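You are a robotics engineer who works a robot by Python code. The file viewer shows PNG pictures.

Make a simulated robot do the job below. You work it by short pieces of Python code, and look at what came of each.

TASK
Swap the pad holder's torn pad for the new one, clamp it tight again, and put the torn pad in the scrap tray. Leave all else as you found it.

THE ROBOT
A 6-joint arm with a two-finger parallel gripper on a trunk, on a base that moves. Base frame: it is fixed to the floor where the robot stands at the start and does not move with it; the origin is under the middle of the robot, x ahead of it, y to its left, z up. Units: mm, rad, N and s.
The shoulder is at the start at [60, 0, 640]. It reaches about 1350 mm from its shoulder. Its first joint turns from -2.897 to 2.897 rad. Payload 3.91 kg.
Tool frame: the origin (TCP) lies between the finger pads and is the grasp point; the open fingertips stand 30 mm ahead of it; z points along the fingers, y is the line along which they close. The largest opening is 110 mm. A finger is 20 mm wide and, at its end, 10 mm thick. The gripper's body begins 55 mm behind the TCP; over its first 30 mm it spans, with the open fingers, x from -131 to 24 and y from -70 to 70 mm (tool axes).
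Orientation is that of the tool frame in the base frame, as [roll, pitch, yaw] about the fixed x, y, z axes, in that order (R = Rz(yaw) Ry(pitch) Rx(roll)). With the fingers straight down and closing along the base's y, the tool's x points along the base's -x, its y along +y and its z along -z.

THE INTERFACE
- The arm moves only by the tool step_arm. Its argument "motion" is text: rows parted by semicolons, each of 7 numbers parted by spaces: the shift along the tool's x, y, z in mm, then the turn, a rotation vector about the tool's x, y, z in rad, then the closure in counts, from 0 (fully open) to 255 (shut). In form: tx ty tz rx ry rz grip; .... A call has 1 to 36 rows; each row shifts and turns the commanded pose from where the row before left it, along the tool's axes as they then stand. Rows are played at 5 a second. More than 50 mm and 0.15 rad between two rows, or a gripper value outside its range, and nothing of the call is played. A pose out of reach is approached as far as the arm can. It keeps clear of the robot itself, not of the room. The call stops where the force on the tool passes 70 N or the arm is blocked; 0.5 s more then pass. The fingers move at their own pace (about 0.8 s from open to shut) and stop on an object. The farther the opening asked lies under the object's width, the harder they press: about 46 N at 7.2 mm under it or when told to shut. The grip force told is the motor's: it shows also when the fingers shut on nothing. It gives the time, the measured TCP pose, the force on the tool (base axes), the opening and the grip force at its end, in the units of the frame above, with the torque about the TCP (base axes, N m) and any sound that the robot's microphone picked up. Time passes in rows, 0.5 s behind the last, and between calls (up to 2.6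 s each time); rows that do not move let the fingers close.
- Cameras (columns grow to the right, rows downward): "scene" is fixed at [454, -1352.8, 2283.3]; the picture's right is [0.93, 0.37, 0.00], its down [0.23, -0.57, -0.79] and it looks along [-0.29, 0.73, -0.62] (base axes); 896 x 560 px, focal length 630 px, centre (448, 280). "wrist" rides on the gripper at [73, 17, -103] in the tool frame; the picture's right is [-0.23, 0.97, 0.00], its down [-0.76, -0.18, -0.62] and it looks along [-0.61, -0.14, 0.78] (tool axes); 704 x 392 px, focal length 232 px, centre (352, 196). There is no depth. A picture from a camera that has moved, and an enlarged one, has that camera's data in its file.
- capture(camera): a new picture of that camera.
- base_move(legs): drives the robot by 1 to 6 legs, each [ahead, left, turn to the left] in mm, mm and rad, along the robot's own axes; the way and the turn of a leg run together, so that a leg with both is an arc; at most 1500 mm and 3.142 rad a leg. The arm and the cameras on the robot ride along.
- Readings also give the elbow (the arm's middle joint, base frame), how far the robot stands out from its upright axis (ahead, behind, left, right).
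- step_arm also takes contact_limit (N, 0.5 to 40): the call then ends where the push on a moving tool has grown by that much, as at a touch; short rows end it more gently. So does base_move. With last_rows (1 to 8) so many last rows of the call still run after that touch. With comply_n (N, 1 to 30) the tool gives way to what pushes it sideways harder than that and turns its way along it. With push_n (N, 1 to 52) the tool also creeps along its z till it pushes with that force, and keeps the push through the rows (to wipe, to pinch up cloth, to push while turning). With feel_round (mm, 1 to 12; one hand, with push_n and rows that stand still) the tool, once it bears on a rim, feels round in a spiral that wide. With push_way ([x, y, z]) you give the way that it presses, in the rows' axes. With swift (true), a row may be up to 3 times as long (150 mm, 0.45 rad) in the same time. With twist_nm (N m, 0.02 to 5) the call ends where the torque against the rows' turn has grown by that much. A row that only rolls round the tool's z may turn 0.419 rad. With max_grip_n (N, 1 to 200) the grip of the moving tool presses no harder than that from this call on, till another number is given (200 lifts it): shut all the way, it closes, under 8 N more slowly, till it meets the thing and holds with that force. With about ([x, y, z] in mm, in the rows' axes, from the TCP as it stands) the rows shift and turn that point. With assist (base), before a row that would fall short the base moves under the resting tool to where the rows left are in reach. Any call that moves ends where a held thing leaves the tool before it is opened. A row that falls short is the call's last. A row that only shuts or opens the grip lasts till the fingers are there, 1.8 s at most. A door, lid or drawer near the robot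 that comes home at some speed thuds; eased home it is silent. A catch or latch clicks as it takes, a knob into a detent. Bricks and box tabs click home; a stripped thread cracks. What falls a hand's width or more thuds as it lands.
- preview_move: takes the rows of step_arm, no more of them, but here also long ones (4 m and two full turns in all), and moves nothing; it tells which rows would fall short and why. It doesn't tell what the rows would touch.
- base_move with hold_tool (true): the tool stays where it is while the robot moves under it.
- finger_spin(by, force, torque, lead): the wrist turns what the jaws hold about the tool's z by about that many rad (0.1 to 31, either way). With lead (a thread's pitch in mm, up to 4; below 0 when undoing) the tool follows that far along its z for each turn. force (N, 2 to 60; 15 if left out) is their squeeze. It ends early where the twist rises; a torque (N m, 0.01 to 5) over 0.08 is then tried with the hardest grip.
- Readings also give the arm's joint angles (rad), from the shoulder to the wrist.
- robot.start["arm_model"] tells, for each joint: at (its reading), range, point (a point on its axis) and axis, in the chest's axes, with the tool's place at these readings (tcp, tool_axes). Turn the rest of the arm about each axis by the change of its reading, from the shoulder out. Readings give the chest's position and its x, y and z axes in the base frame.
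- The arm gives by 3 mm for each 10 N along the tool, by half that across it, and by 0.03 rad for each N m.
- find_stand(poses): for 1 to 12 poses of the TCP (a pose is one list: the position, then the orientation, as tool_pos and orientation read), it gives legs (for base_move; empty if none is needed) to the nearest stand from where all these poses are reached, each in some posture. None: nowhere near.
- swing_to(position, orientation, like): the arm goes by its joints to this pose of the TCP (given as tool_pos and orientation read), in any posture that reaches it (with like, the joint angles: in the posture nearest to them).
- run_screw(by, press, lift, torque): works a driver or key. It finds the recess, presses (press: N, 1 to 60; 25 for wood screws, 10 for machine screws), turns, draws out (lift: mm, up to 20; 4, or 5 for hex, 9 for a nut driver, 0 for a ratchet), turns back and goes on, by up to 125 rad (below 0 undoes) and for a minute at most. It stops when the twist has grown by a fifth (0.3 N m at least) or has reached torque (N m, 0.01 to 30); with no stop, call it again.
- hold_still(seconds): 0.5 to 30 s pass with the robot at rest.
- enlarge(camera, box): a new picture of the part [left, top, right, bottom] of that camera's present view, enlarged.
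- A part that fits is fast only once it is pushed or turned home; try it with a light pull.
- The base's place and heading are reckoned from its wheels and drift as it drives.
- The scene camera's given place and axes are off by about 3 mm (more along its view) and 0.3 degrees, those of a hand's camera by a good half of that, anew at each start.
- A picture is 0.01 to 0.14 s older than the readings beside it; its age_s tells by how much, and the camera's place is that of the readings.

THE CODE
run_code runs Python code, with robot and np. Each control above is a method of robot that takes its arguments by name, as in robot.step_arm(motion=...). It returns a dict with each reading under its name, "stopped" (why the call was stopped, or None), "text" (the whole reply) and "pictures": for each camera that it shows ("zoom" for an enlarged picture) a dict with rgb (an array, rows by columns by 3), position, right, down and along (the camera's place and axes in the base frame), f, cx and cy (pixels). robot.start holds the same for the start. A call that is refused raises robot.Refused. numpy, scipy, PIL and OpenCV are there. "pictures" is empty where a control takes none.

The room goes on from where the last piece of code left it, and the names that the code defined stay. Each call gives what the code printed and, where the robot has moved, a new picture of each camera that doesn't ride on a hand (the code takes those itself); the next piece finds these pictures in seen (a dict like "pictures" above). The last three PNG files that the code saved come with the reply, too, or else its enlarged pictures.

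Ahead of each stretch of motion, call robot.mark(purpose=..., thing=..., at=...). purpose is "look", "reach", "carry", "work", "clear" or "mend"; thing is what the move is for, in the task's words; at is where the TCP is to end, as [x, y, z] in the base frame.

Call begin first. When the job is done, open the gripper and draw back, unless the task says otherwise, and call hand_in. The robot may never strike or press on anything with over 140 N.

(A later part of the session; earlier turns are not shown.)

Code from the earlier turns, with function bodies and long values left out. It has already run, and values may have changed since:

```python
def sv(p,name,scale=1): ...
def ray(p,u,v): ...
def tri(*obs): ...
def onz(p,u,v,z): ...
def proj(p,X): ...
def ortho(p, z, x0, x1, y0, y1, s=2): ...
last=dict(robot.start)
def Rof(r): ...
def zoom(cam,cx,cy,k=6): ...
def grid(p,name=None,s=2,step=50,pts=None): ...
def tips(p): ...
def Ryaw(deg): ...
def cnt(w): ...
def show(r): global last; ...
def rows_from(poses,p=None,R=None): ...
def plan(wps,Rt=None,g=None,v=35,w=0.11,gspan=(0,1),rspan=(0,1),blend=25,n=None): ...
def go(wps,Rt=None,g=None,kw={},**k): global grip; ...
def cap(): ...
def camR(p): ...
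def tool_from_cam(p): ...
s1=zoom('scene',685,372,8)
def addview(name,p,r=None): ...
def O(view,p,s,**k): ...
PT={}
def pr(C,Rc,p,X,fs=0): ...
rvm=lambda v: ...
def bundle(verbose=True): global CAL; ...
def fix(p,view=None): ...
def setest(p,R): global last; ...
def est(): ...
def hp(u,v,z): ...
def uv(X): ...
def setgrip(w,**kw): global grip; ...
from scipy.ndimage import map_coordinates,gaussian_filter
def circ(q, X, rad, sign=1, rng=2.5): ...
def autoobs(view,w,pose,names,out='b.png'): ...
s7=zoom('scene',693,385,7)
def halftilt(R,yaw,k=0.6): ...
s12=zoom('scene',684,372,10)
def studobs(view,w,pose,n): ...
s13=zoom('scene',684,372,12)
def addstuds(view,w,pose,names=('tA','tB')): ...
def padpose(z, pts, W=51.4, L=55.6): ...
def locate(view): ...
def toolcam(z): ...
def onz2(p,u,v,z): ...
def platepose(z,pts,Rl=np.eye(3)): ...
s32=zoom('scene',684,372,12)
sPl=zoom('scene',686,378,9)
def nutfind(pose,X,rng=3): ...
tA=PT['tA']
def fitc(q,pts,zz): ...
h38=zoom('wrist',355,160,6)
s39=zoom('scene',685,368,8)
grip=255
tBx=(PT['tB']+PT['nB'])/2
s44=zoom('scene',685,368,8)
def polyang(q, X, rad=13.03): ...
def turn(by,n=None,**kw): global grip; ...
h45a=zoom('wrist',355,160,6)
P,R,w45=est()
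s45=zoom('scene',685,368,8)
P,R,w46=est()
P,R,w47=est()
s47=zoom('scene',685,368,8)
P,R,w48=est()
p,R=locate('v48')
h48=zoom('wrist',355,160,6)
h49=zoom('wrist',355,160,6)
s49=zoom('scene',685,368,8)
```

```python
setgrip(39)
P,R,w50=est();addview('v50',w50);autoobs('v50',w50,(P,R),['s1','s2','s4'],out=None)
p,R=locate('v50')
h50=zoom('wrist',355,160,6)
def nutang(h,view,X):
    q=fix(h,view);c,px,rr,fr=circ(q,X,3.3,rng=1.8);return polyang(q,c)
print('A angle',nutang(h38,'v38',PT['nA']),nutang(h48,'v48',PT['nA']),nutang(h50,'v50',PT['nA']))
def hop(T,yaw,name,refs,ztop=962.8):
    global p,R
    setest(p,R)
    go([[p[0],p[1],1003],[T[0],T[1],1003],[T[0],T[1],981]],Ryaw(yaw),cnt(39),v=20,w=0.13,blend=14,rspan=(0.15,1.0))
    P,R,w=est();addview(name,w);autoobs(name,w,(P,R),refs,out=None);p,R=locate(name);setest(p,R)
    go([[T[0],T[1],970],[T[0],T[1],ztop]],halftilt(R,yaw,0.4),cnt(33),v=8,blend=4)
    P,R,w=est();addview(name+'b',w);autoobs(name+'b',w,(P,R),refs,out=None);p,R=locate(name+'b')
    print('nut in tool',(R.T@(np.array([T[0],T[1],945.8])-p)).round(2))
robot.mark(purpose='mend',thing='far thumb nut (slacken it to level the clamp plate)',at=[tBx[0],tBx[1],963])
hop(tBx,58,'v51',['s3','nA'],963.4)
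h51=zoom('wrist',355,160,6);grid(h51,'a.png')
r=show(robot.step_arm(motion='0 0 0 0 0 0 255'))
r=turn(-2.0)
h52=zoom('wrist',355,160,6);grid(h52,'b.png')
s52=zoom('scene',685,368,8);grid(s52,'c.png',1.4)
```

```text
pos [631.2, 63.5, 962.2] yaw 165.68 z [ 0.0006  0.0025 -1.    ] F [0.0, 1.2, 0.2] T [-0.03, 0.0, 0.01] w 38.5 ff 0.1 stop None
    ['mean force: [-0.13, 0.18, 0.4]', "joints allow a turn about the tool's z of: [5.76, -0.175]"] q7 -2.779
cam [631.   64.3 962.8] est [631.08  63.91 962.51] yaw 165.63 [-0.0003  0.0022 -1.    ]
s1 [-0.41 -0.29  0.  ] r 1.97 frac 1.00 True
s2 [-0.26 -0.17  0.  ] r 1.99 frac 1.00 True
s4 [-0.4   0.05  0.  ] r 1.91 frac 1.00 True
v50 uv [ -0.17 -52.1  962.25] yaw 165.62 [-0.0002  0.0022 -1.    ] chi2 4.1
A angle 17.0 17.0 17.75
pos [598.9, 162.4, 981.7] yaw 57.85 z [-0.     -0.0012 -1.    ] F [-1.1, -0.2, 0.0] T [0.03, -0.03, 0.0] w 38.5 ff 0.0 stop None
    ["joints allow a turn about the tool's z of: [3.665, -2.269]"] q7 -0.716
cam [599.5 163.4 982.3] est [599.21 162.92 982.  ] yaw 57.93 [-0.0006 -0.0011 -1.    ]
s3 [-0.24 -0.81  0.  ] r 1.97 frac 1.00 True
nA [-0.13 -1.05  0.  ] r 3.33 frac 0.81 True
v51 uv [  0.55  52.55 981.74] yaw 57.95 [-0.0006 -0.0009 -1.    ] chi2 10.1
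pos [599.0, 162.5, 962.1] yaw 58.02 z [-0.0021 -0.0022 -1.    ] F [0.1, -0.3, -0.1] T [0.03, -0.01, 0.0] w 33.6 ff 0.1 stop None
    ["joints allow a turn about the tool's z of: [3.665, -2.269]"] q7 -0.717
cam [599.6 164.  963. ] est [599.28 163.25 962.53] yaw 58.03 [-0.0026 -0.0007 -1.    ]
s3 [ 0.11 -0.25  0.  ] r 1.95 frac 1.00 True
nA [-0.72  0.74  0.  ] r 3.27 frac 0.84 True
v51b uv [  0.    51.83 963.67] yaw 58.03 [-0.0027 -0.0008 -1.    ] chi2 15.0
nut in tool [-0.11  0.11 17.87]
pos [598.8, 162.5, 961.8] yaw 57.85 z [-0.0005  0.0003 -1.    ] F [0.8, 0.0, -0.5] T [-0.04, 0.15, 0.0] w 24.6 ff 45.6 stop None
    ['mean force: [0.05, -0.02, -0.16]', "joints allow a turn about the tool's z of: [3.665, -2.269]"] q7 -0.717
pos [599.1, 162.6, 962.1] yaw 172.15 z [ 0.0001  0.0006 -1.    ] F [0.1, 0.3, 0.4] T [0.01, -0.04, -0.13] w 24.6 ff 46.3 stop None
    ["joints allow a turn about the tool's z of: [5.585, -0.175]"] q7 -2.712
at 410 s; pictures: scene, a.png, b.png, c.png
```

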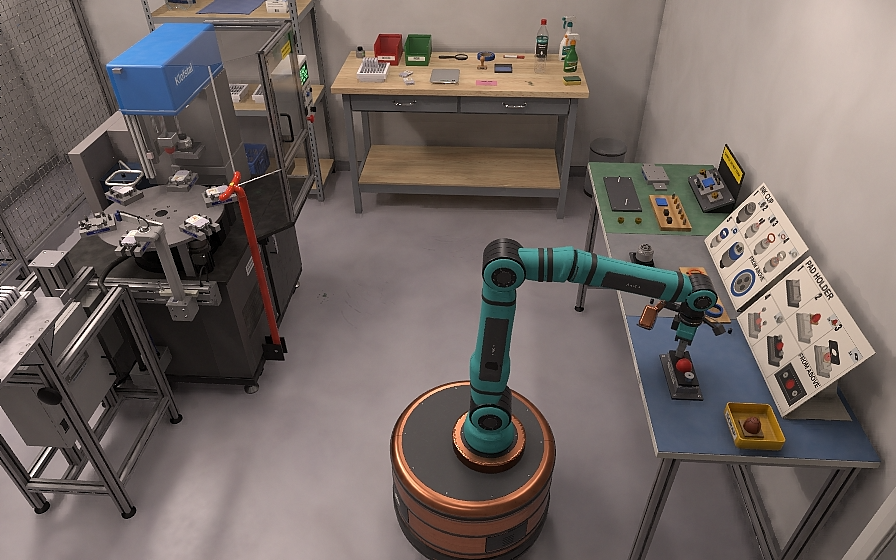

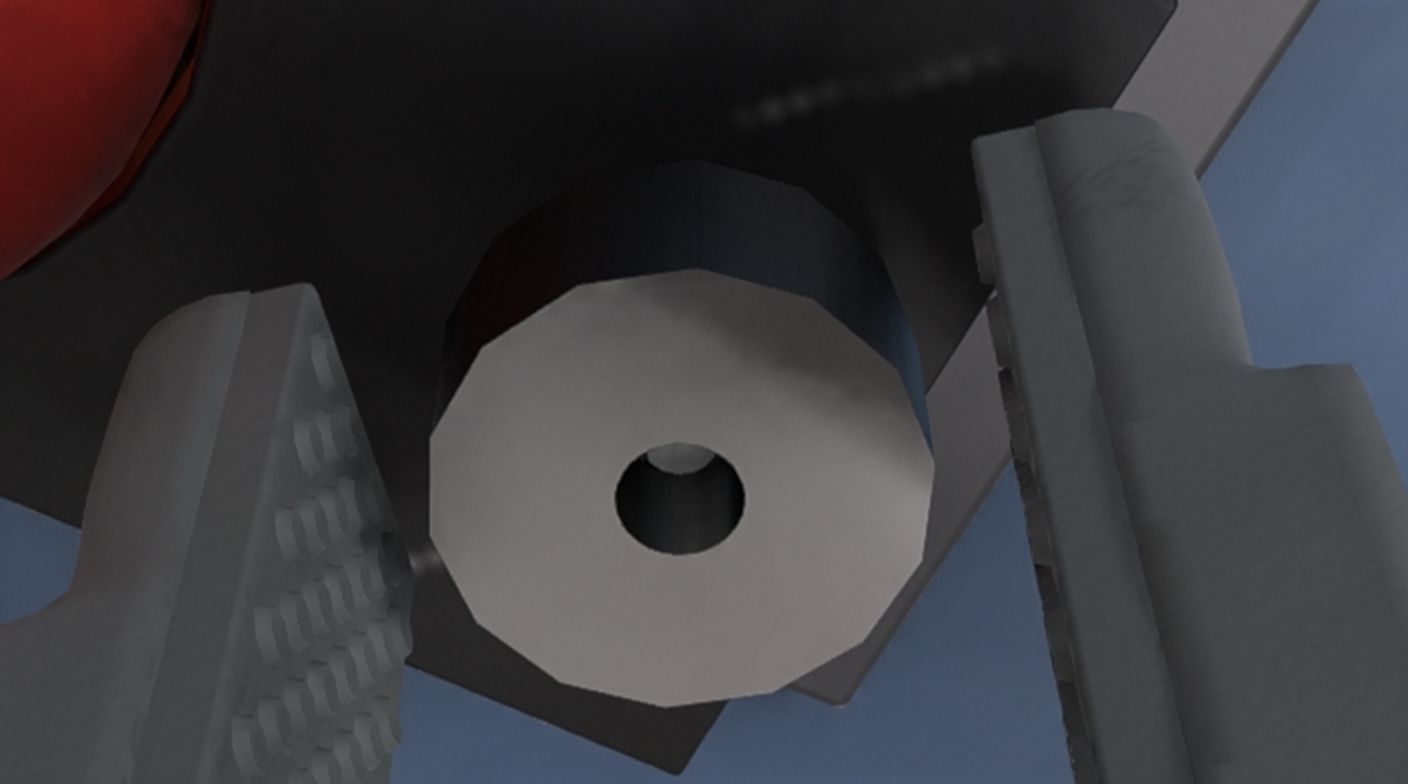

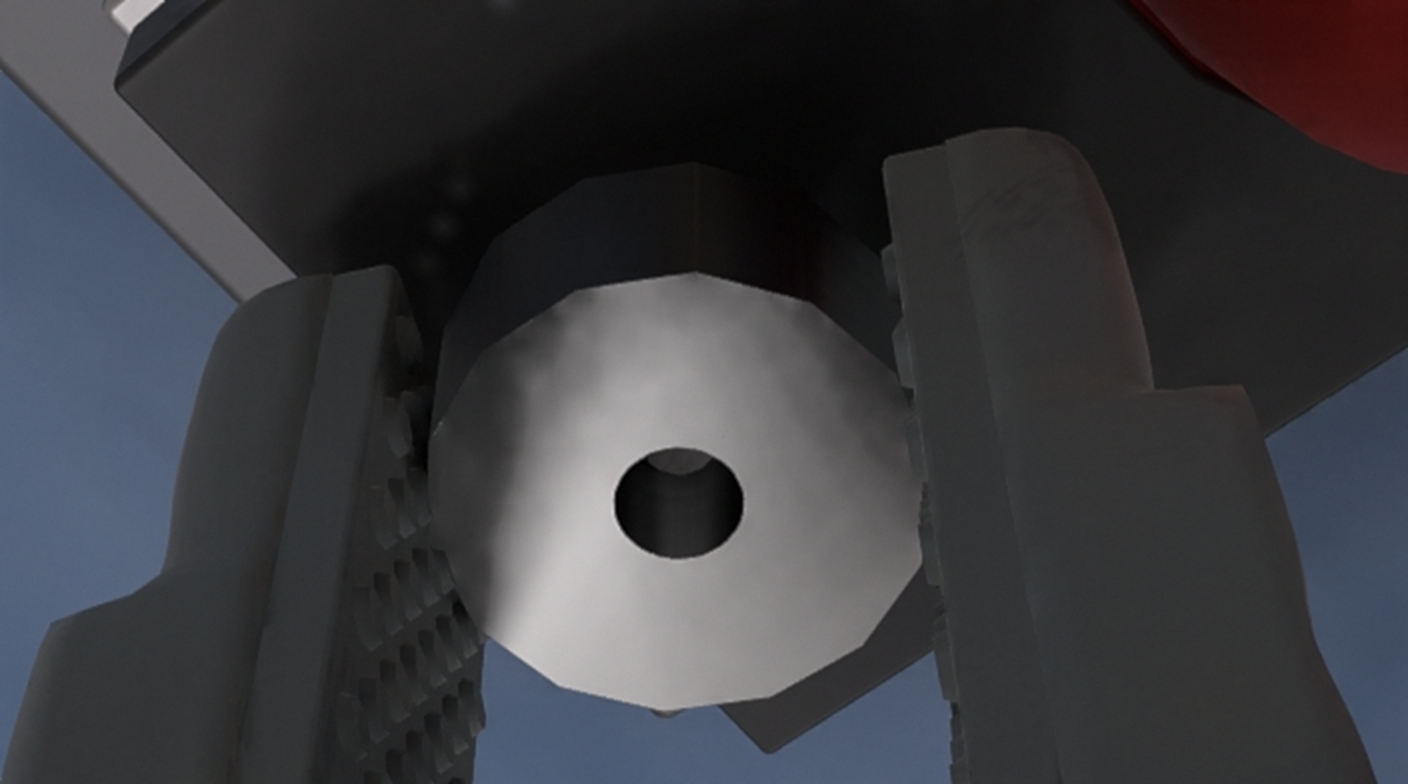

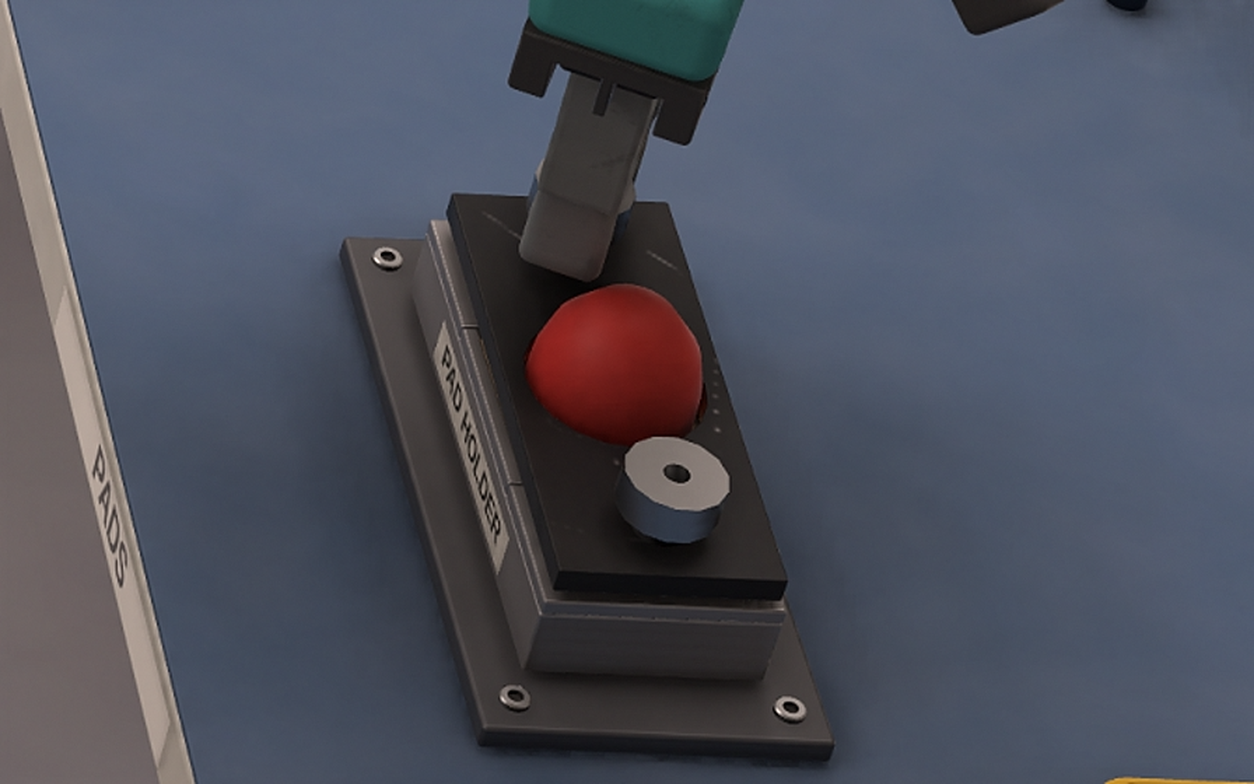

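```python
def edge_y(s,x0,x1,y0,y1,slope=0.04):
    im=s['rgb'].astype(float);g=im[...,2];out=[]
    for x in range(int(x0/1.4),int(x1/1.4)):
        col=g[int(y0/1.4):int(y1/1.4),x];a=col[:3].mean();b=col[-3:].mean()
        out.append(int(y0/1.4)+((col-b)/(a-b)).sum())
    return np.mean(out)
k=(proj(fix(s39,'sc'),hp(-20,68,925.6))-proj(fix(s39,'sc'),hp(-20,68,926.6)))[1];print('px/mm',k)
for n,s in dict(s39=s39,s44=s44,s47=s47,s49=s49,s52=s52).items():
    e=edge_y(s,460,505,182,208);b=edge_y(s,355,405,226,247)
    print(n,round(e,2),round(b,2),round((edge_y(s39,460,505,182,208)-e)/k,2))
# level plate, same place, before the nuts went on
def plate_edge(s,X0,X1,half=6):
    q=fix(s,'sc');g=s['rgb'].astype(float)[...,2];out=[]
    for t in np.linspace(0,1,30):
        dz=np.linspace(-half,half,61);uvp=proj(q,(X0*(1-t)+X1*t)+np.outer(dz,[0,0,1]))-0.5
        col=map_coordinates(g,uvp.T[::-1],order=1);out.append(col)
    col=np.mean(out,0);d=np.abs(np.gradient(col));i=d.argmax();w=slice(max(i-5,0),i+6);return (dz[w]*d[w]).sum()/d[w].sum()
for n,s in dict(s1=s1,s7=s7,s39=s39,s44=s44,s47=s47,s52=s52).items(): print(n,'far',plate_edge(s,hp(-26,68,925.6),hp(-15,68,925.6),4).round(2))
print('level far',plate_edge(sPl,hp(-27.3,68,925.6),hp(-26,68,925.6),3),plate_edge(s32,hp(-27,68,925.6),hp(-21,68,925.6),3))
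```

```text
px/mm 1.8788846432584023
code60:6: RuntimeWarning: divide by zero encountered in divide
  out.append(int(y0/1.4)+((col-b)/(a-b)).sum())
code60:6: RuntimeWarning: invalid value encountered in divide
  out.append(int(y0/1.4)+((col-b)/(a-b)).sum())
numpy/_core/_methods.py:51: RuntimeWarning: invalid value encountered in reduce
  return umr_sum(a, axis, dtype, out, keepdims, initial, where)
s39 nan 170.12 nan
s44 140.35 169.91 nan
s47 139.45 169.83 nan
s49 139.44 169.88 nan
s52 138.9 169.88 nan
s1 far -0.08
s7 far -0.39
s39 far 1.54
s44 far 0.29
s47 far 0.76
s52 far 1.11
level far -0.7319885782188664 -0.5879862673291794
at 410 s; pictures: none, as the robot has not moved
```

```python
def roll_open(by,w=33):
    global grip
    n=int(np.ceil(abs(by)/0.38))+2
    sp=np.minimum(1,np.minimum(np.arange(n)+1,n-np.arange(n))/2.5);sp=sp/sp.sum()*by
    grip=cnt(w)
    return show(robot.step_arm(motion='0 0 0 0 0 0 %d; '%grip+'; '.join('0 0 0 0 0 %.4f %d'%(a,grip) for a in sp)))
r=roll_open(3.4)
r=show(robot.step_arm(motion='0 0 0 0 0 0 255'))
r=turn(-3.4)
s53=zoom('scene',685,368,8);grid(s53,'c.png',1.4)
print('far',plate_edge(s53,hp(-26,68,925.6),hp(-15,68,925.6),4).round(2))
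h53=zoom('wrist',355,160,6);grid(h53,'b.png')
```

```text
pos [598.6, 161.7, 963.2] yaw -22.38 z [-0.0012 -0.0056 -1.    ] F [-0.1, -0.3, -0.4] T [-0.01, 0.0, 0.0] w 32.9 ff 0.1 stop None
    ["joints allow a turn about the tool's z of: [2.269, -3.665]"] q7 0.688
pos [598.5, 163.1, 962.9] yaw -22.55 z [ 0.0001 -0.005  -1.    ] F [1.0, 1.7, 1.6] T [0.04, -0.01, -0.14] w 23.5 ff 46.1 stop None
    ['mean force: [0.19, 0.59, -0.01]', "joints allow a turn about the tool's z of: [2.269, -3.665]"] q7 0.691
pos [598.8, 162.1, 962.3] yaw 172.61 z [ 0.0033  0.0022 -1.    ] F [3.1, 1.2, 0.6] T [-0.03, -0.08, -0.03] w 23.2 ff 46.0 stop None
    ["joints allow a turn about the tool's z of: [5.585, -0.175]"] q7 -2.717
far 1.56
at 418 s; pictures: scene, c.png, b.png
```

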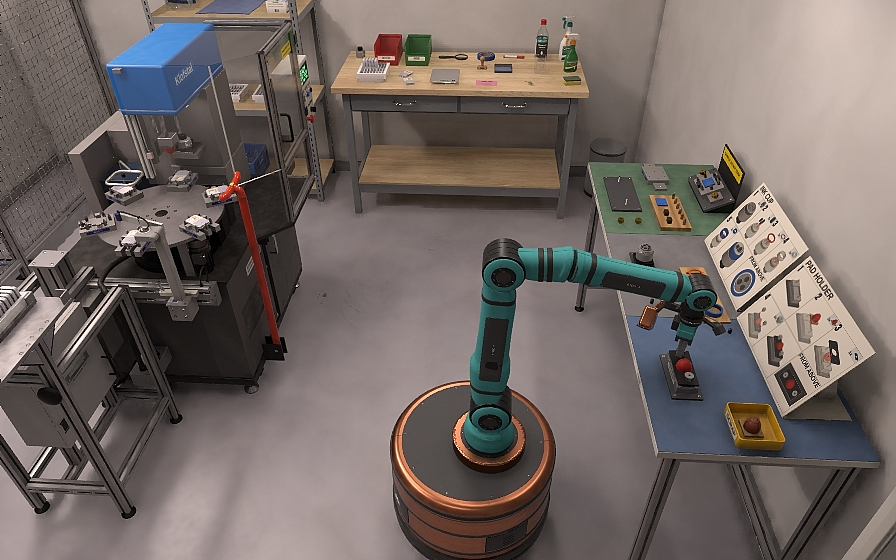

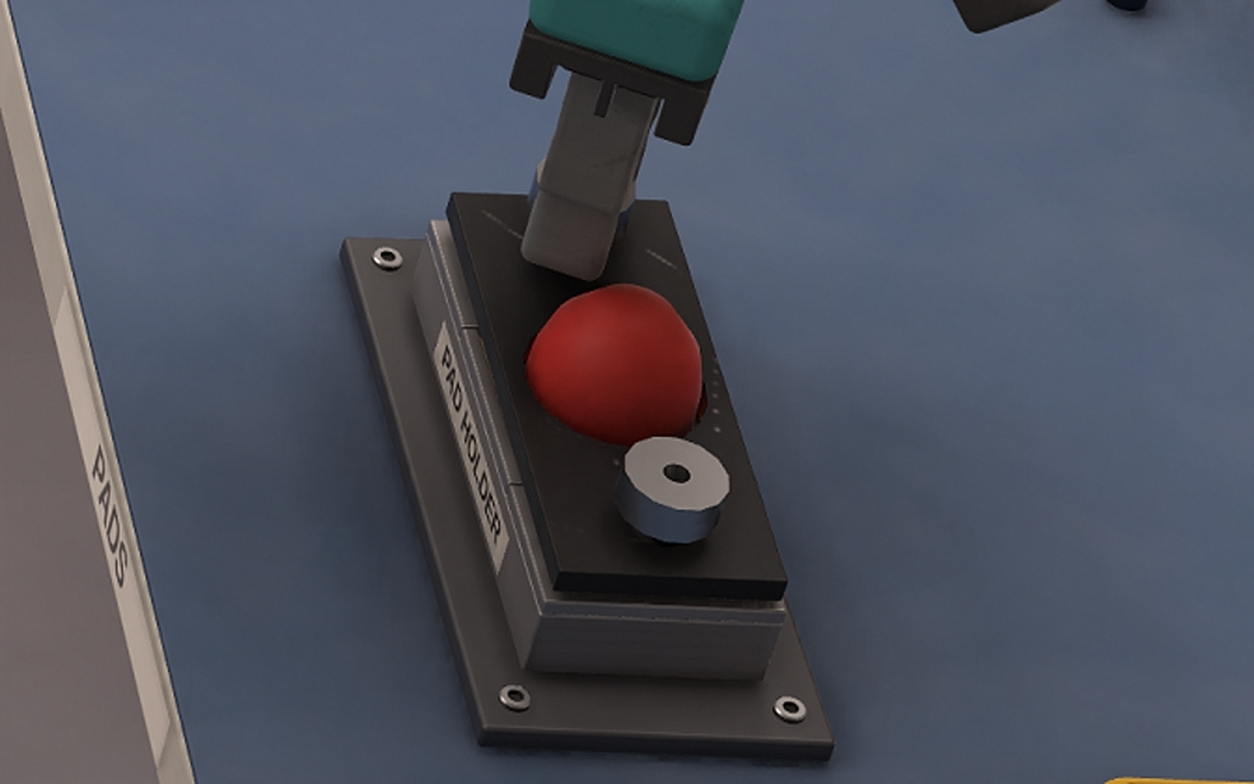

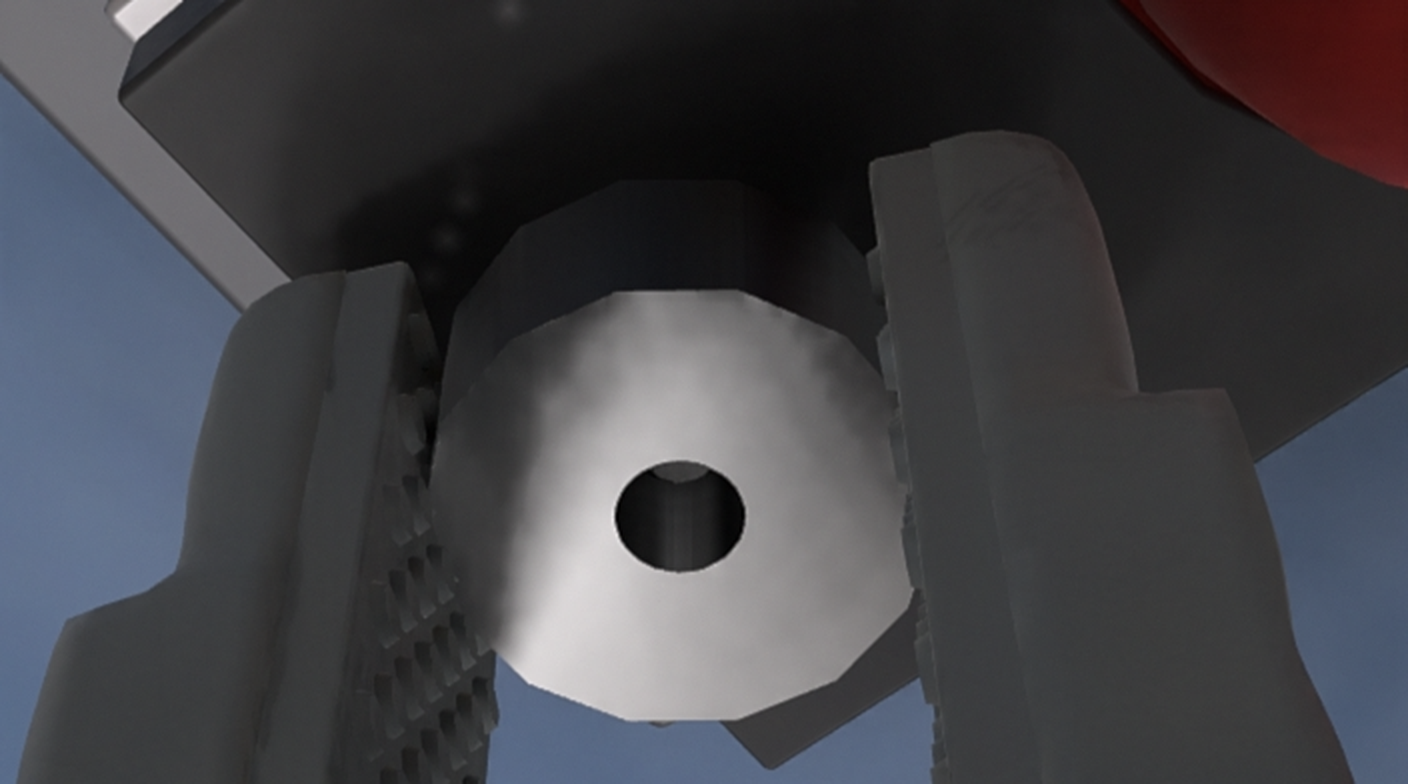

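```python
setgrip(39)
P,R,w54=est();addview('v54',w54);autoobs('v54',w54,(P,R),['s4'],out=None);p,R=locate('v54')
robot.mark(purpose='mend',thing='near thumb nut (ease it to level the clamp plate)',at=[tA[0],tA[1],962.4])
hop(tA,43,'v55',['s1','nA'],962.8)
h55=zoom('wrist',355,160,6);grid(h55,'a.png')
r=show(robot.step_arm(motion='0 0 0 0 0 0 255'))
r=turn(-1.9)
h56=zoom('wrist',355,160,6);grid(h56,'b.png')
s56=zoom('scene',685,368,8);grid(s56,'c.png',1.4)
print('far',plate_edge(s56,hp(-26,68,925.6),hp(-15,68,925.6),4).round(2))
```

```text
pos [598.5, 163.3, 964.2] yaw 172.72 z [ 0.0033  0.0022 -1.    ] F [0.8, 0.0, 0.5] T [0.05, 0.0, -0.03] w 39.1 ff 0.1 stop None
    ['mean force: [1.02, 0.52, 0.37]', "joints allow a turn about the tool's z of: [5.585, -0.175]"] q7 -2.721
cam [598.2 163.9 963. ] est [598.34 163.6  963.6 ] yaw 172.77 [ 0.0029  0.0006 -1.    ]
s4 [-0.35  0.91  0.  ] r 1.96 frac 1.00 True
v54 uv [ -0.58  51.94 963.29] yaw 172.77 [ 0.0029  0.0003 -1.    ] chi2 9.0
pos [630.4, 63.2, 980.6] yaw 42.78 z [ 0.0011  0.0018 -1.    ] F [0.2, 0.6, -0.9] T [0.01, -0.01, 0.0] w 39.1 ff 0.1 stop None
    ["joints allow a turn about the tool's z of: [3.491, -2.269]"] q7 -0.634
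cam [630.9  63.5 981.2] est [630.64  63.33 980.89] yaw 42.78 [ 0.0021  0.0008 -1.    ]
s1 [ 0.04 -0.58  0.  ] r 2.02 frac 1.00 True
nA [-0.06 -0.56  0.  ] r 3.29 frac 0.80 True
v55 uv [ -0.91 -52.16 980.99] yaw 42.77 [ 0.002   0.0009 -1.    ] chi2 4.2
pos [632.1, 64.3, 963.2] yaw 42.78 z [-0.0004  0.0004 -1.    ] F [-0.4, -1.1, -0.1] T [-0.03, 0.02, -0.04] w 34.9 ff 0.0 stop None
    ["joints allow a turn about the tool's z of: [3.491, -2.269]"] q7 -0.634
cam [633.1  64.4 963. ] est [632.61  64.34 963.11] yaw 42.79 [ 0.0006  0.001  -1.    ]
s1 [ 0.19 -0.48  0.  ] r 2.02 frac 1.00 True
nA [ 0.11 -0.51  0.  ] r 3.28 frac 0.79 True
v55b uv [  1.09 -51.82 963.22] yaw 42.78 [ 0.0005  0.0011 -1.    ] chi2 4.0
nut in tool [ 1.04  0.31 17.41]
pos [631.7, 64.3, 962.9] yaw 42.78 z [-0.0004  0.0004 -1.    ] F [-1.6, 0.4, 0.8] T [0.04, -0.01, 0.02] w 24.8 ff 46.0 stop None
    ['mean force: [-0.58, 0.3, 0.13]', "joints allow a turn about the tool's z of: [3.491, -2.269]"] q7 -0.634
pos [631.5, 64.9, 963.8] yaw 152.27 z [-0.0019  0.0028 -1.    ] F [-6.0, 0.7, 0.1] T [0.22, 0.06, -0.03] w 24.8 ff 46.0 stop None
    ["joints allow a turn about the tool's z of: [5.411, -0.349]"] q7 -2.545
far 0.5
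at 428 s; pictures: scene, a.png, b.png, c.png
```

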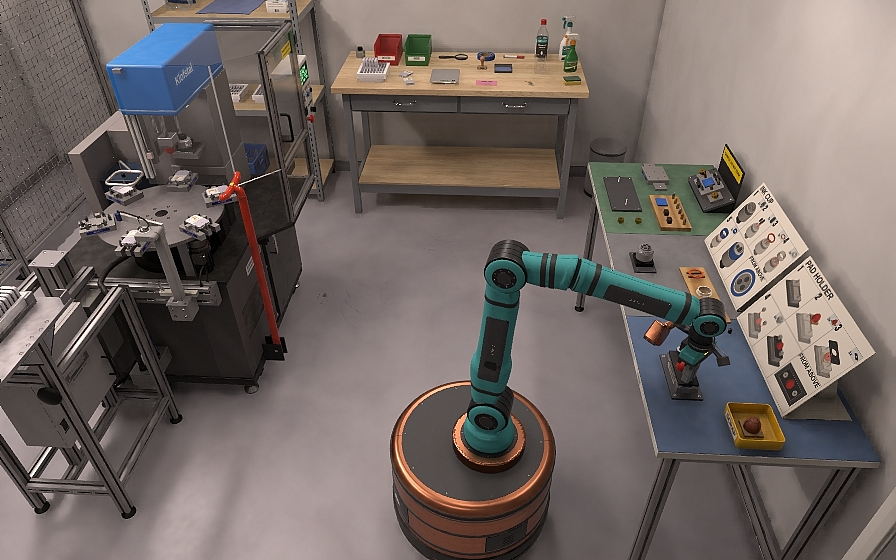

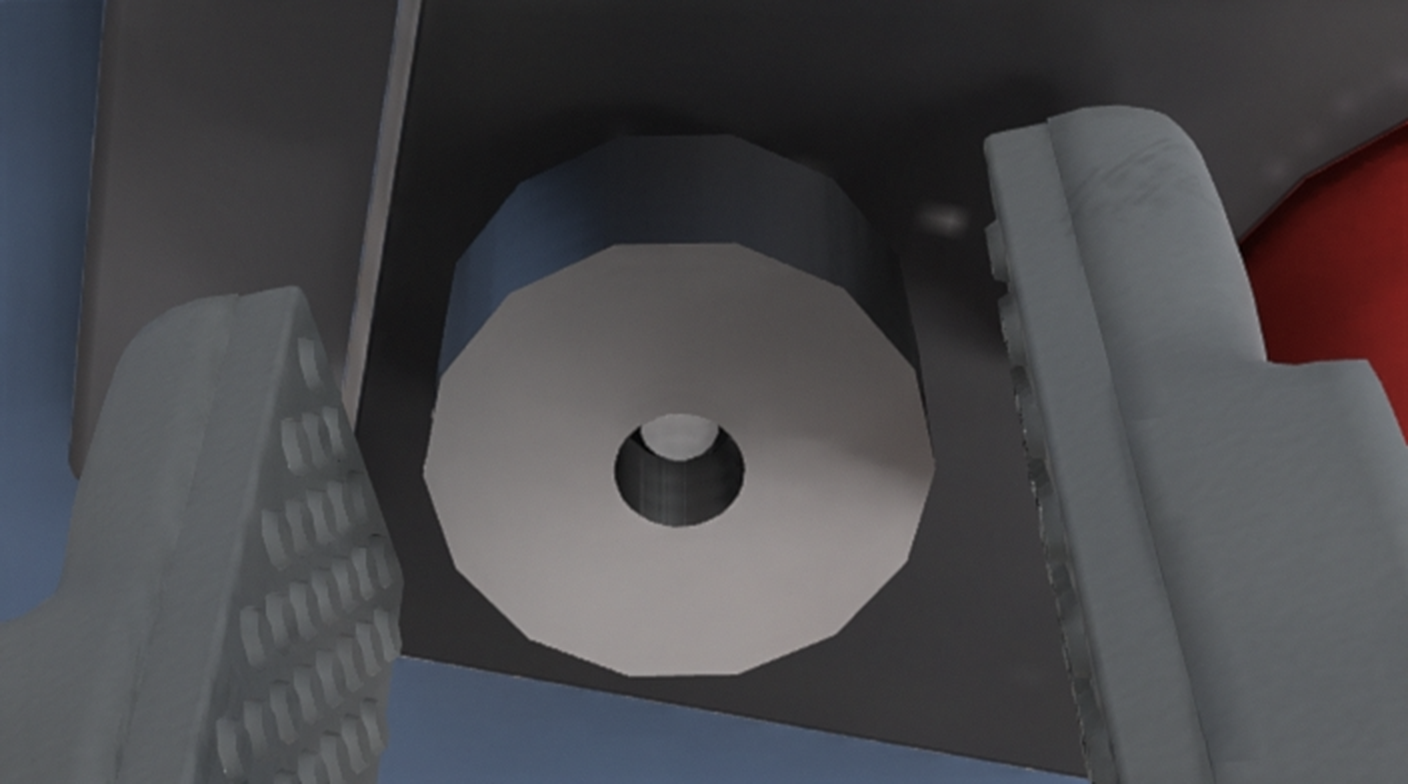

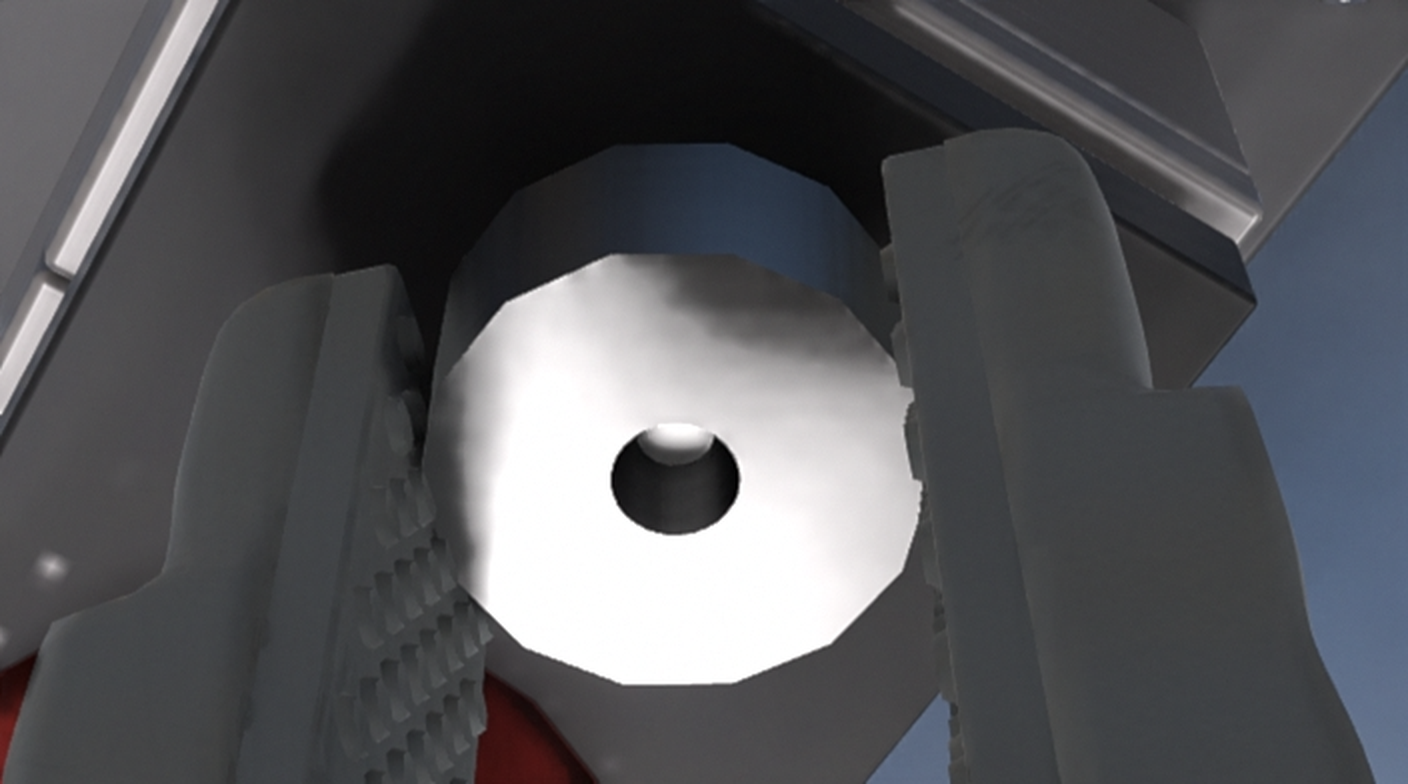

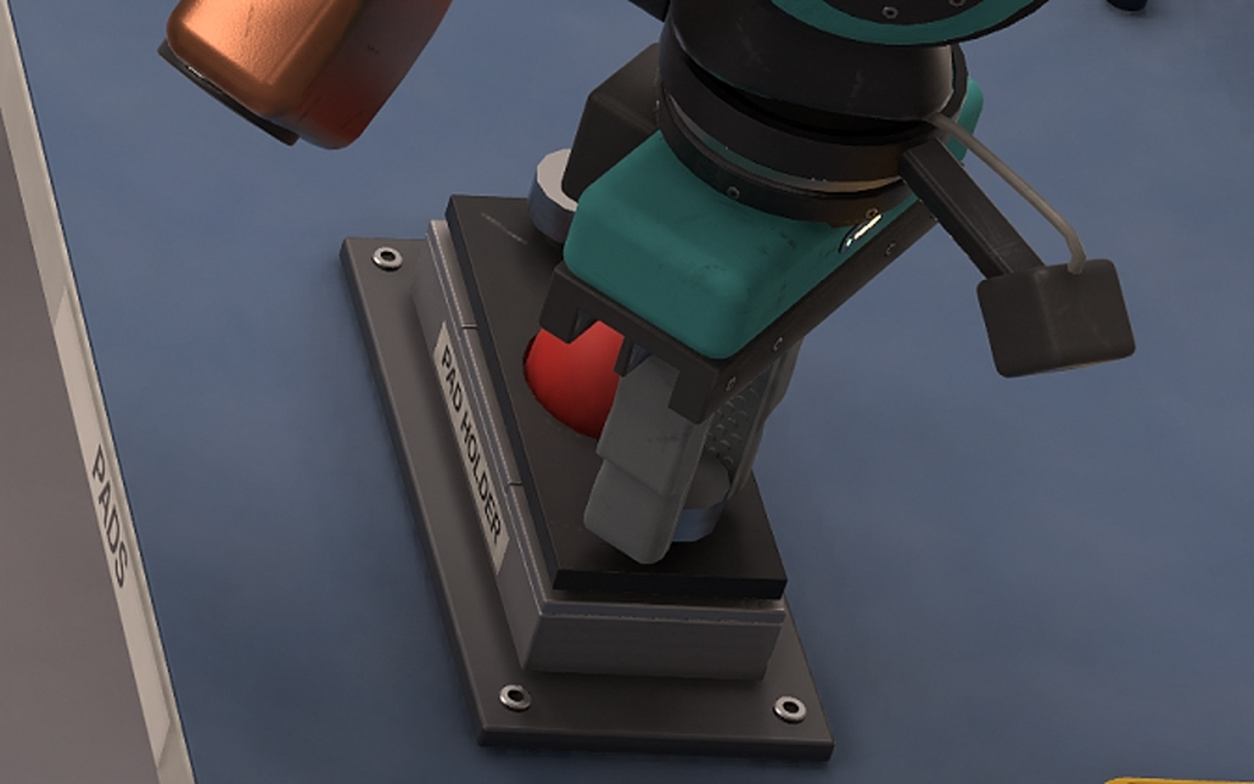

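```python
def ends(s,ur=(12,26),uf=(-26,-15)):
    f=plate_edge(s,hp(uf[0],68,925.6),hp(uf[1],68,925.6),3.5);n=plate_edge(s,hp(ur[0],-68,925.6),hp(ur[1],-68,925.6),3.5)
    return round(f,2),round(n,2),round(f-n,2)
for n,s in dict(s1=s1,s7=s7,s39=s39,s44=s44,s53=s53,s56=s56).items(): print(n,ends(s))
print('level',ends(s32,uf=(-27,-21)),ends(s13,uf=(-27,-22)),ends(s12,uf=(12,25)))
```

```text
s1 (np.float64(-0.07), np.float64(0.17), np.float64(-0.24))
s7 (np.float64(-0.43), np.float64(1.58), np.float64(-2.01))
s39 (np.float64(1.59), np.float64(-1.27), np.float64(2.86))
s44 (np.float64(0.32), np.float64(-0.67), np.float64(0.99))
s53 (np.float64(1.59), np.float64(-1.22), np.float64(2.8))
s56 (np.float64(0.48), np.float64(-0.72), np.float64(1.2))
level (np.float64(-0.58), np.float64(-0.04), np.float64(-0.54)) (np.float64(-0.02), np.float64(0.88), np.float64(-0.9)) (np.float64(0.36), np.float64(0.82), np.float64(-0.47))
at 428 s; pictures: none, as the robot has not moved
```

```python
setgrip(39)
P,R,w57=est();addview('v57',w57);autoobs('v57',w57,(P,R),['s1','s2','s4'],out=None);p,R=locate('v57')
robot.mark(purpose='reach',thing='far thumb nut',at=[tBx[0],tBx[1],964])
hop(tBx,165,'v58',['s4'],964.3)
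c,z,px=nutfind((p,R),[tBx[0],tBx[1],947.9],2)
```

```text
pos [631.6, 64.7, 963.6] yaw 152.50 z [-0.0024  0.0019 -1.    ] F [-0.3, 0.2, -0.4] T [-0.05, 0.0, 0.0] w 38.6 ff 0.1 stop None
    ['mean force: [-0.47, -0.44, 0.25]', "joints allow a turn about the tool's z of: [5.411, -0.349]"] q7 -2.552
cam [630.   65.7 963.9] est [630.82  65.19 963.74] yaw 152.57 [-0.0048  0.0039 -1.    ]
s1 [-0.76  0.88  0.  ] r 1.97 frac 1.00 True
s2 [-0.38  1.01  0.  ] r 1.99 frac 1.00 True
s4 [-0.73  2.03  0.  ] r 1.91 frac 1.00 True
v57 uv [ -0.26 -51.8  962.86] yaw 152.57 [-0.0047  0.0034 -1.    ] chi2 22.0
pos [602.1, 164.4, 981.7] yaw 164.07 z [ 0.0011 -0.0072 -1.    ] F [-0.2, -0.2, -0.1] T [-0.04, -0.01, 0.0] w 38.6 ff 0.2 stop None
    ["joints allow a turn about the tool's z of: [5.585, -0.349]"] q7 -2.564
cam [602.2 165.4 980.8] est [602.13 164.88 981.23] yaw 164.08 [ 0.001  -0.0057 -1.    ]
s4 [0.49 0.21 0.  ] r 1.94 frac 1.00 True
v58 uv [  2.94  52.66 981.25] yaw 164.08 [ 0.0008 -0.0057 -1.    ] chi2 5.3
pos [599.6, 162.0, 962.5] yaw 165.05 z [ 0.0058 -0.0053 -1.    ] F [0.5, -0.1, -0.6] T [0.0, 0.01, 0.02] w 34.4 ff 0.1 stop None
    ["joints allow a turn about the tool's z of: [5.585, -0.349]"] q7 -2.583
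cam [599.3 162.4 963.6] est [599.44 162.19 963.05] yaw 165.04 [ 0.0066 -0.0044 -1.    ]
s4 [ 0.12 -0.62  0.  ] r 1.95 frac 1.00 True
v58b uv [  0.1   51.45 963.26] yaw 165.04 [ 0.0066 -0.0042 -1.    ] chi2 4.6
nut in tool [-0.53 -0.41 17.45]
nut [599.37 163.16 947.9 ] r 3.255 fr 1.00 tool [-0.25 -0.53 15.35]
at 434 s; pictures: scene, b.png
```

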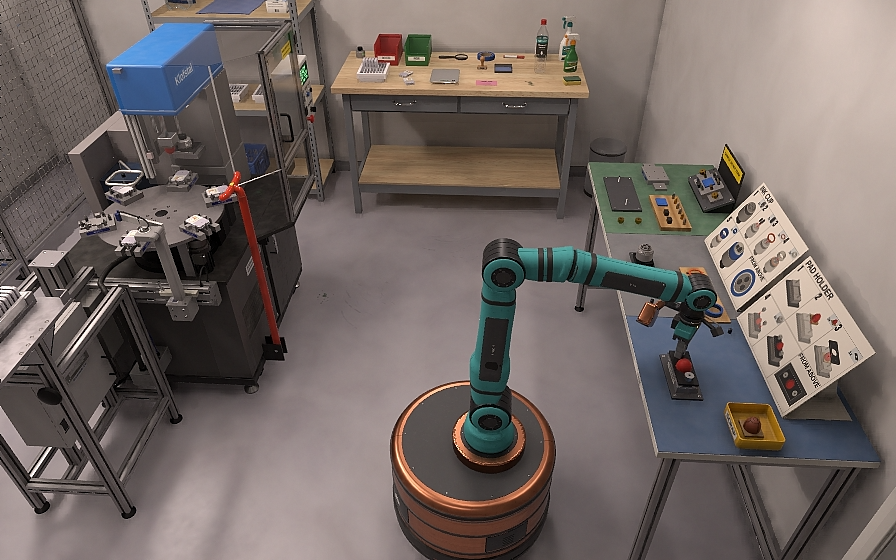

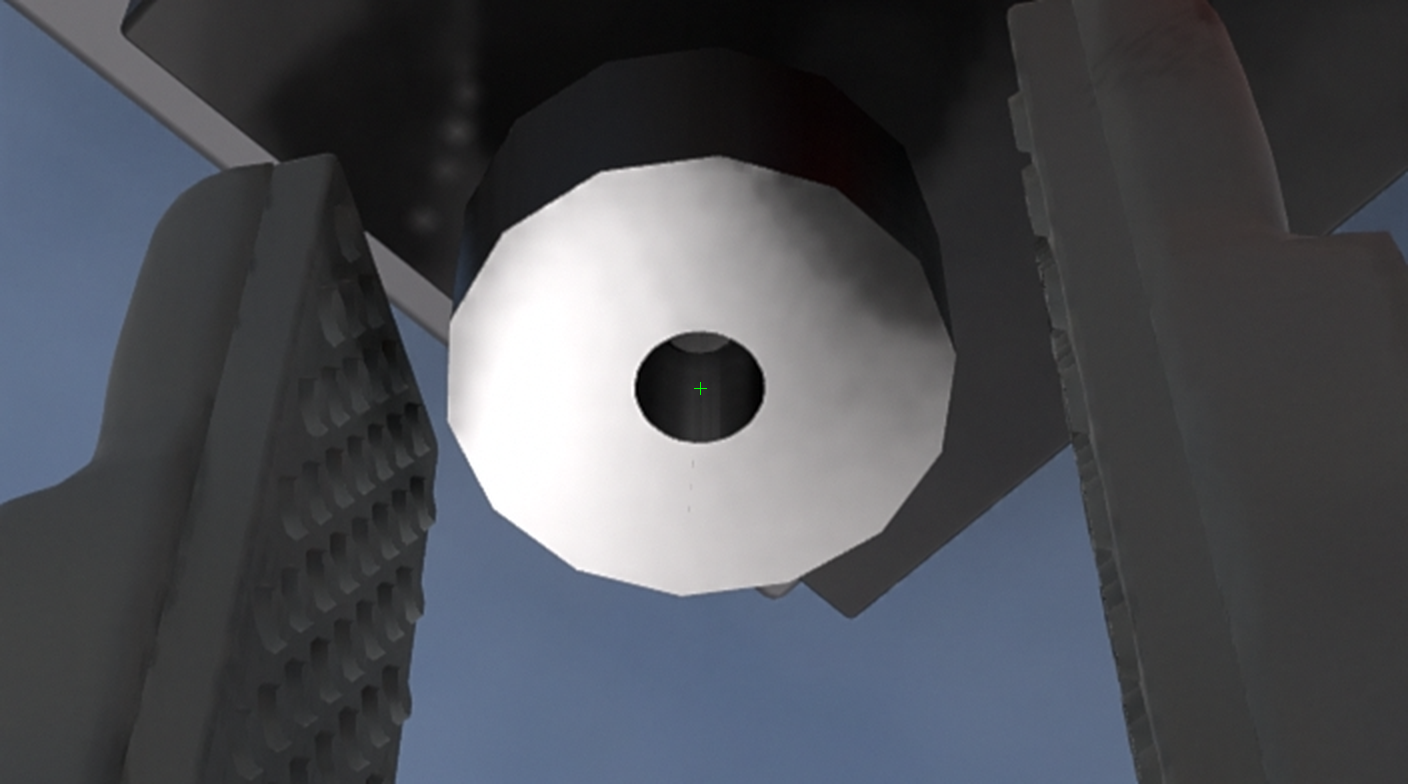

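```python
def screw(by,step=0.3,**kw):
    global grip
    n=int(np.ceil(abs(by)/step))+2
    sp=np.minimum(1,np.minimum(np.arange(n)+1,n-np.arange(n))/2.5);sp=sp/sp.sum()*by
    grip=255;q0=last['joint angles'][-1]
    r=show(robot.step_arm(motion='; '.join('0 0 %.3f 0 0 %.4f 255'%(a/6.283,a) for a in sp),**kw))
    print('turned',r['joint angles'][-1]-q0);return r
robot.mark(purpose='work',thing='far thumb nut (screw down tight)',at=[tBx[0],tBx[1],961.3])
r=show(robot.step_arm(motion='-0.3 -0.4 0 0 0 0 %d; 0 0 0 0 0 0 255'%cnt(30)))
r=screw(4.7)
r=roll_open(-4.7)
r=show(robot.step_arm(motion='0 0 0 0 0 0 255'))
h59=zoom('wrist',355,160,6);grid(h59,'a.png')
r=screw(4.7,twist_nm=0.6)
h60=zoom('wrist',355,160,6);grid(h60,'b.png')
s60=zoom('scene',685,368,8);grid(s60,'c.png',1.4);print(ends(s60))
```

```text
pos [599.7, 162.5, 962.2] yaw 165.05 z [ 0.0058 -0.0053 -1.    ] F [0.9, 1.5, 1.4] T [0.04, 0.0, 0.02] w 23.2 ff 45.5 stop None
    ["joints allow a turn about the tool's z of: [5.585, -0.349]"] q7 -2.581
pos [600.0, 163.0, 962.2] yaw -104.31 z [ 0.0028  0.0003 -1.    ] F [-0.7, 2.9, -0.2] T [0.01, 0.02, 0.04] w 23.2 ff 46.1 stop None
    ["joints allow a turn about the tool's z of: [0.873, -5.061]"] q7 2.115
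turned 4.696
pos [600.3, 162.6, 962.1] yaw 165.27 z [ 0.0024 -0.0064 -1.    ] F [0.0, 0.0, -0.2] T [-0.03, 0.02, 0.02] w 33.2 ff 0.1 stop None
    ["joints allow a turn about the tool's z of: [5.585, -0.349]"] q7 -2.587
pos [599.0, 164.2, 962.4] yaw 165.27 z [ 0.0015 -0.0062 -1.    ] F [1.4, -0.2, 2.3] T [0.06, 0.02, 0.04] w 22.9 ff 45.6 stop None
    ['mean force: [0.49, -0.37, 1.18]', "joints allow a turn about the tool's z of: [5.585, -0.349]"] q7 -2.587
pos [598.2, 164.1, 961.6] yaw -104.43 z [ 0.0037  0.0001 -1.    ] F [3.5, 1.5, -0.2] T [0.09, -0.05, 0.01] w 22.9 ff 45.8 stop None
    ["joints allow a turn about the tool's z of: [0.873, -5.061]"] q7 2.117
turned 4.704000000000001
(np.float64(0.07), np.float64(-0.64), np.float64(0.71))
at 448 s; pictures: scene, a.png, b.png, c.png
```

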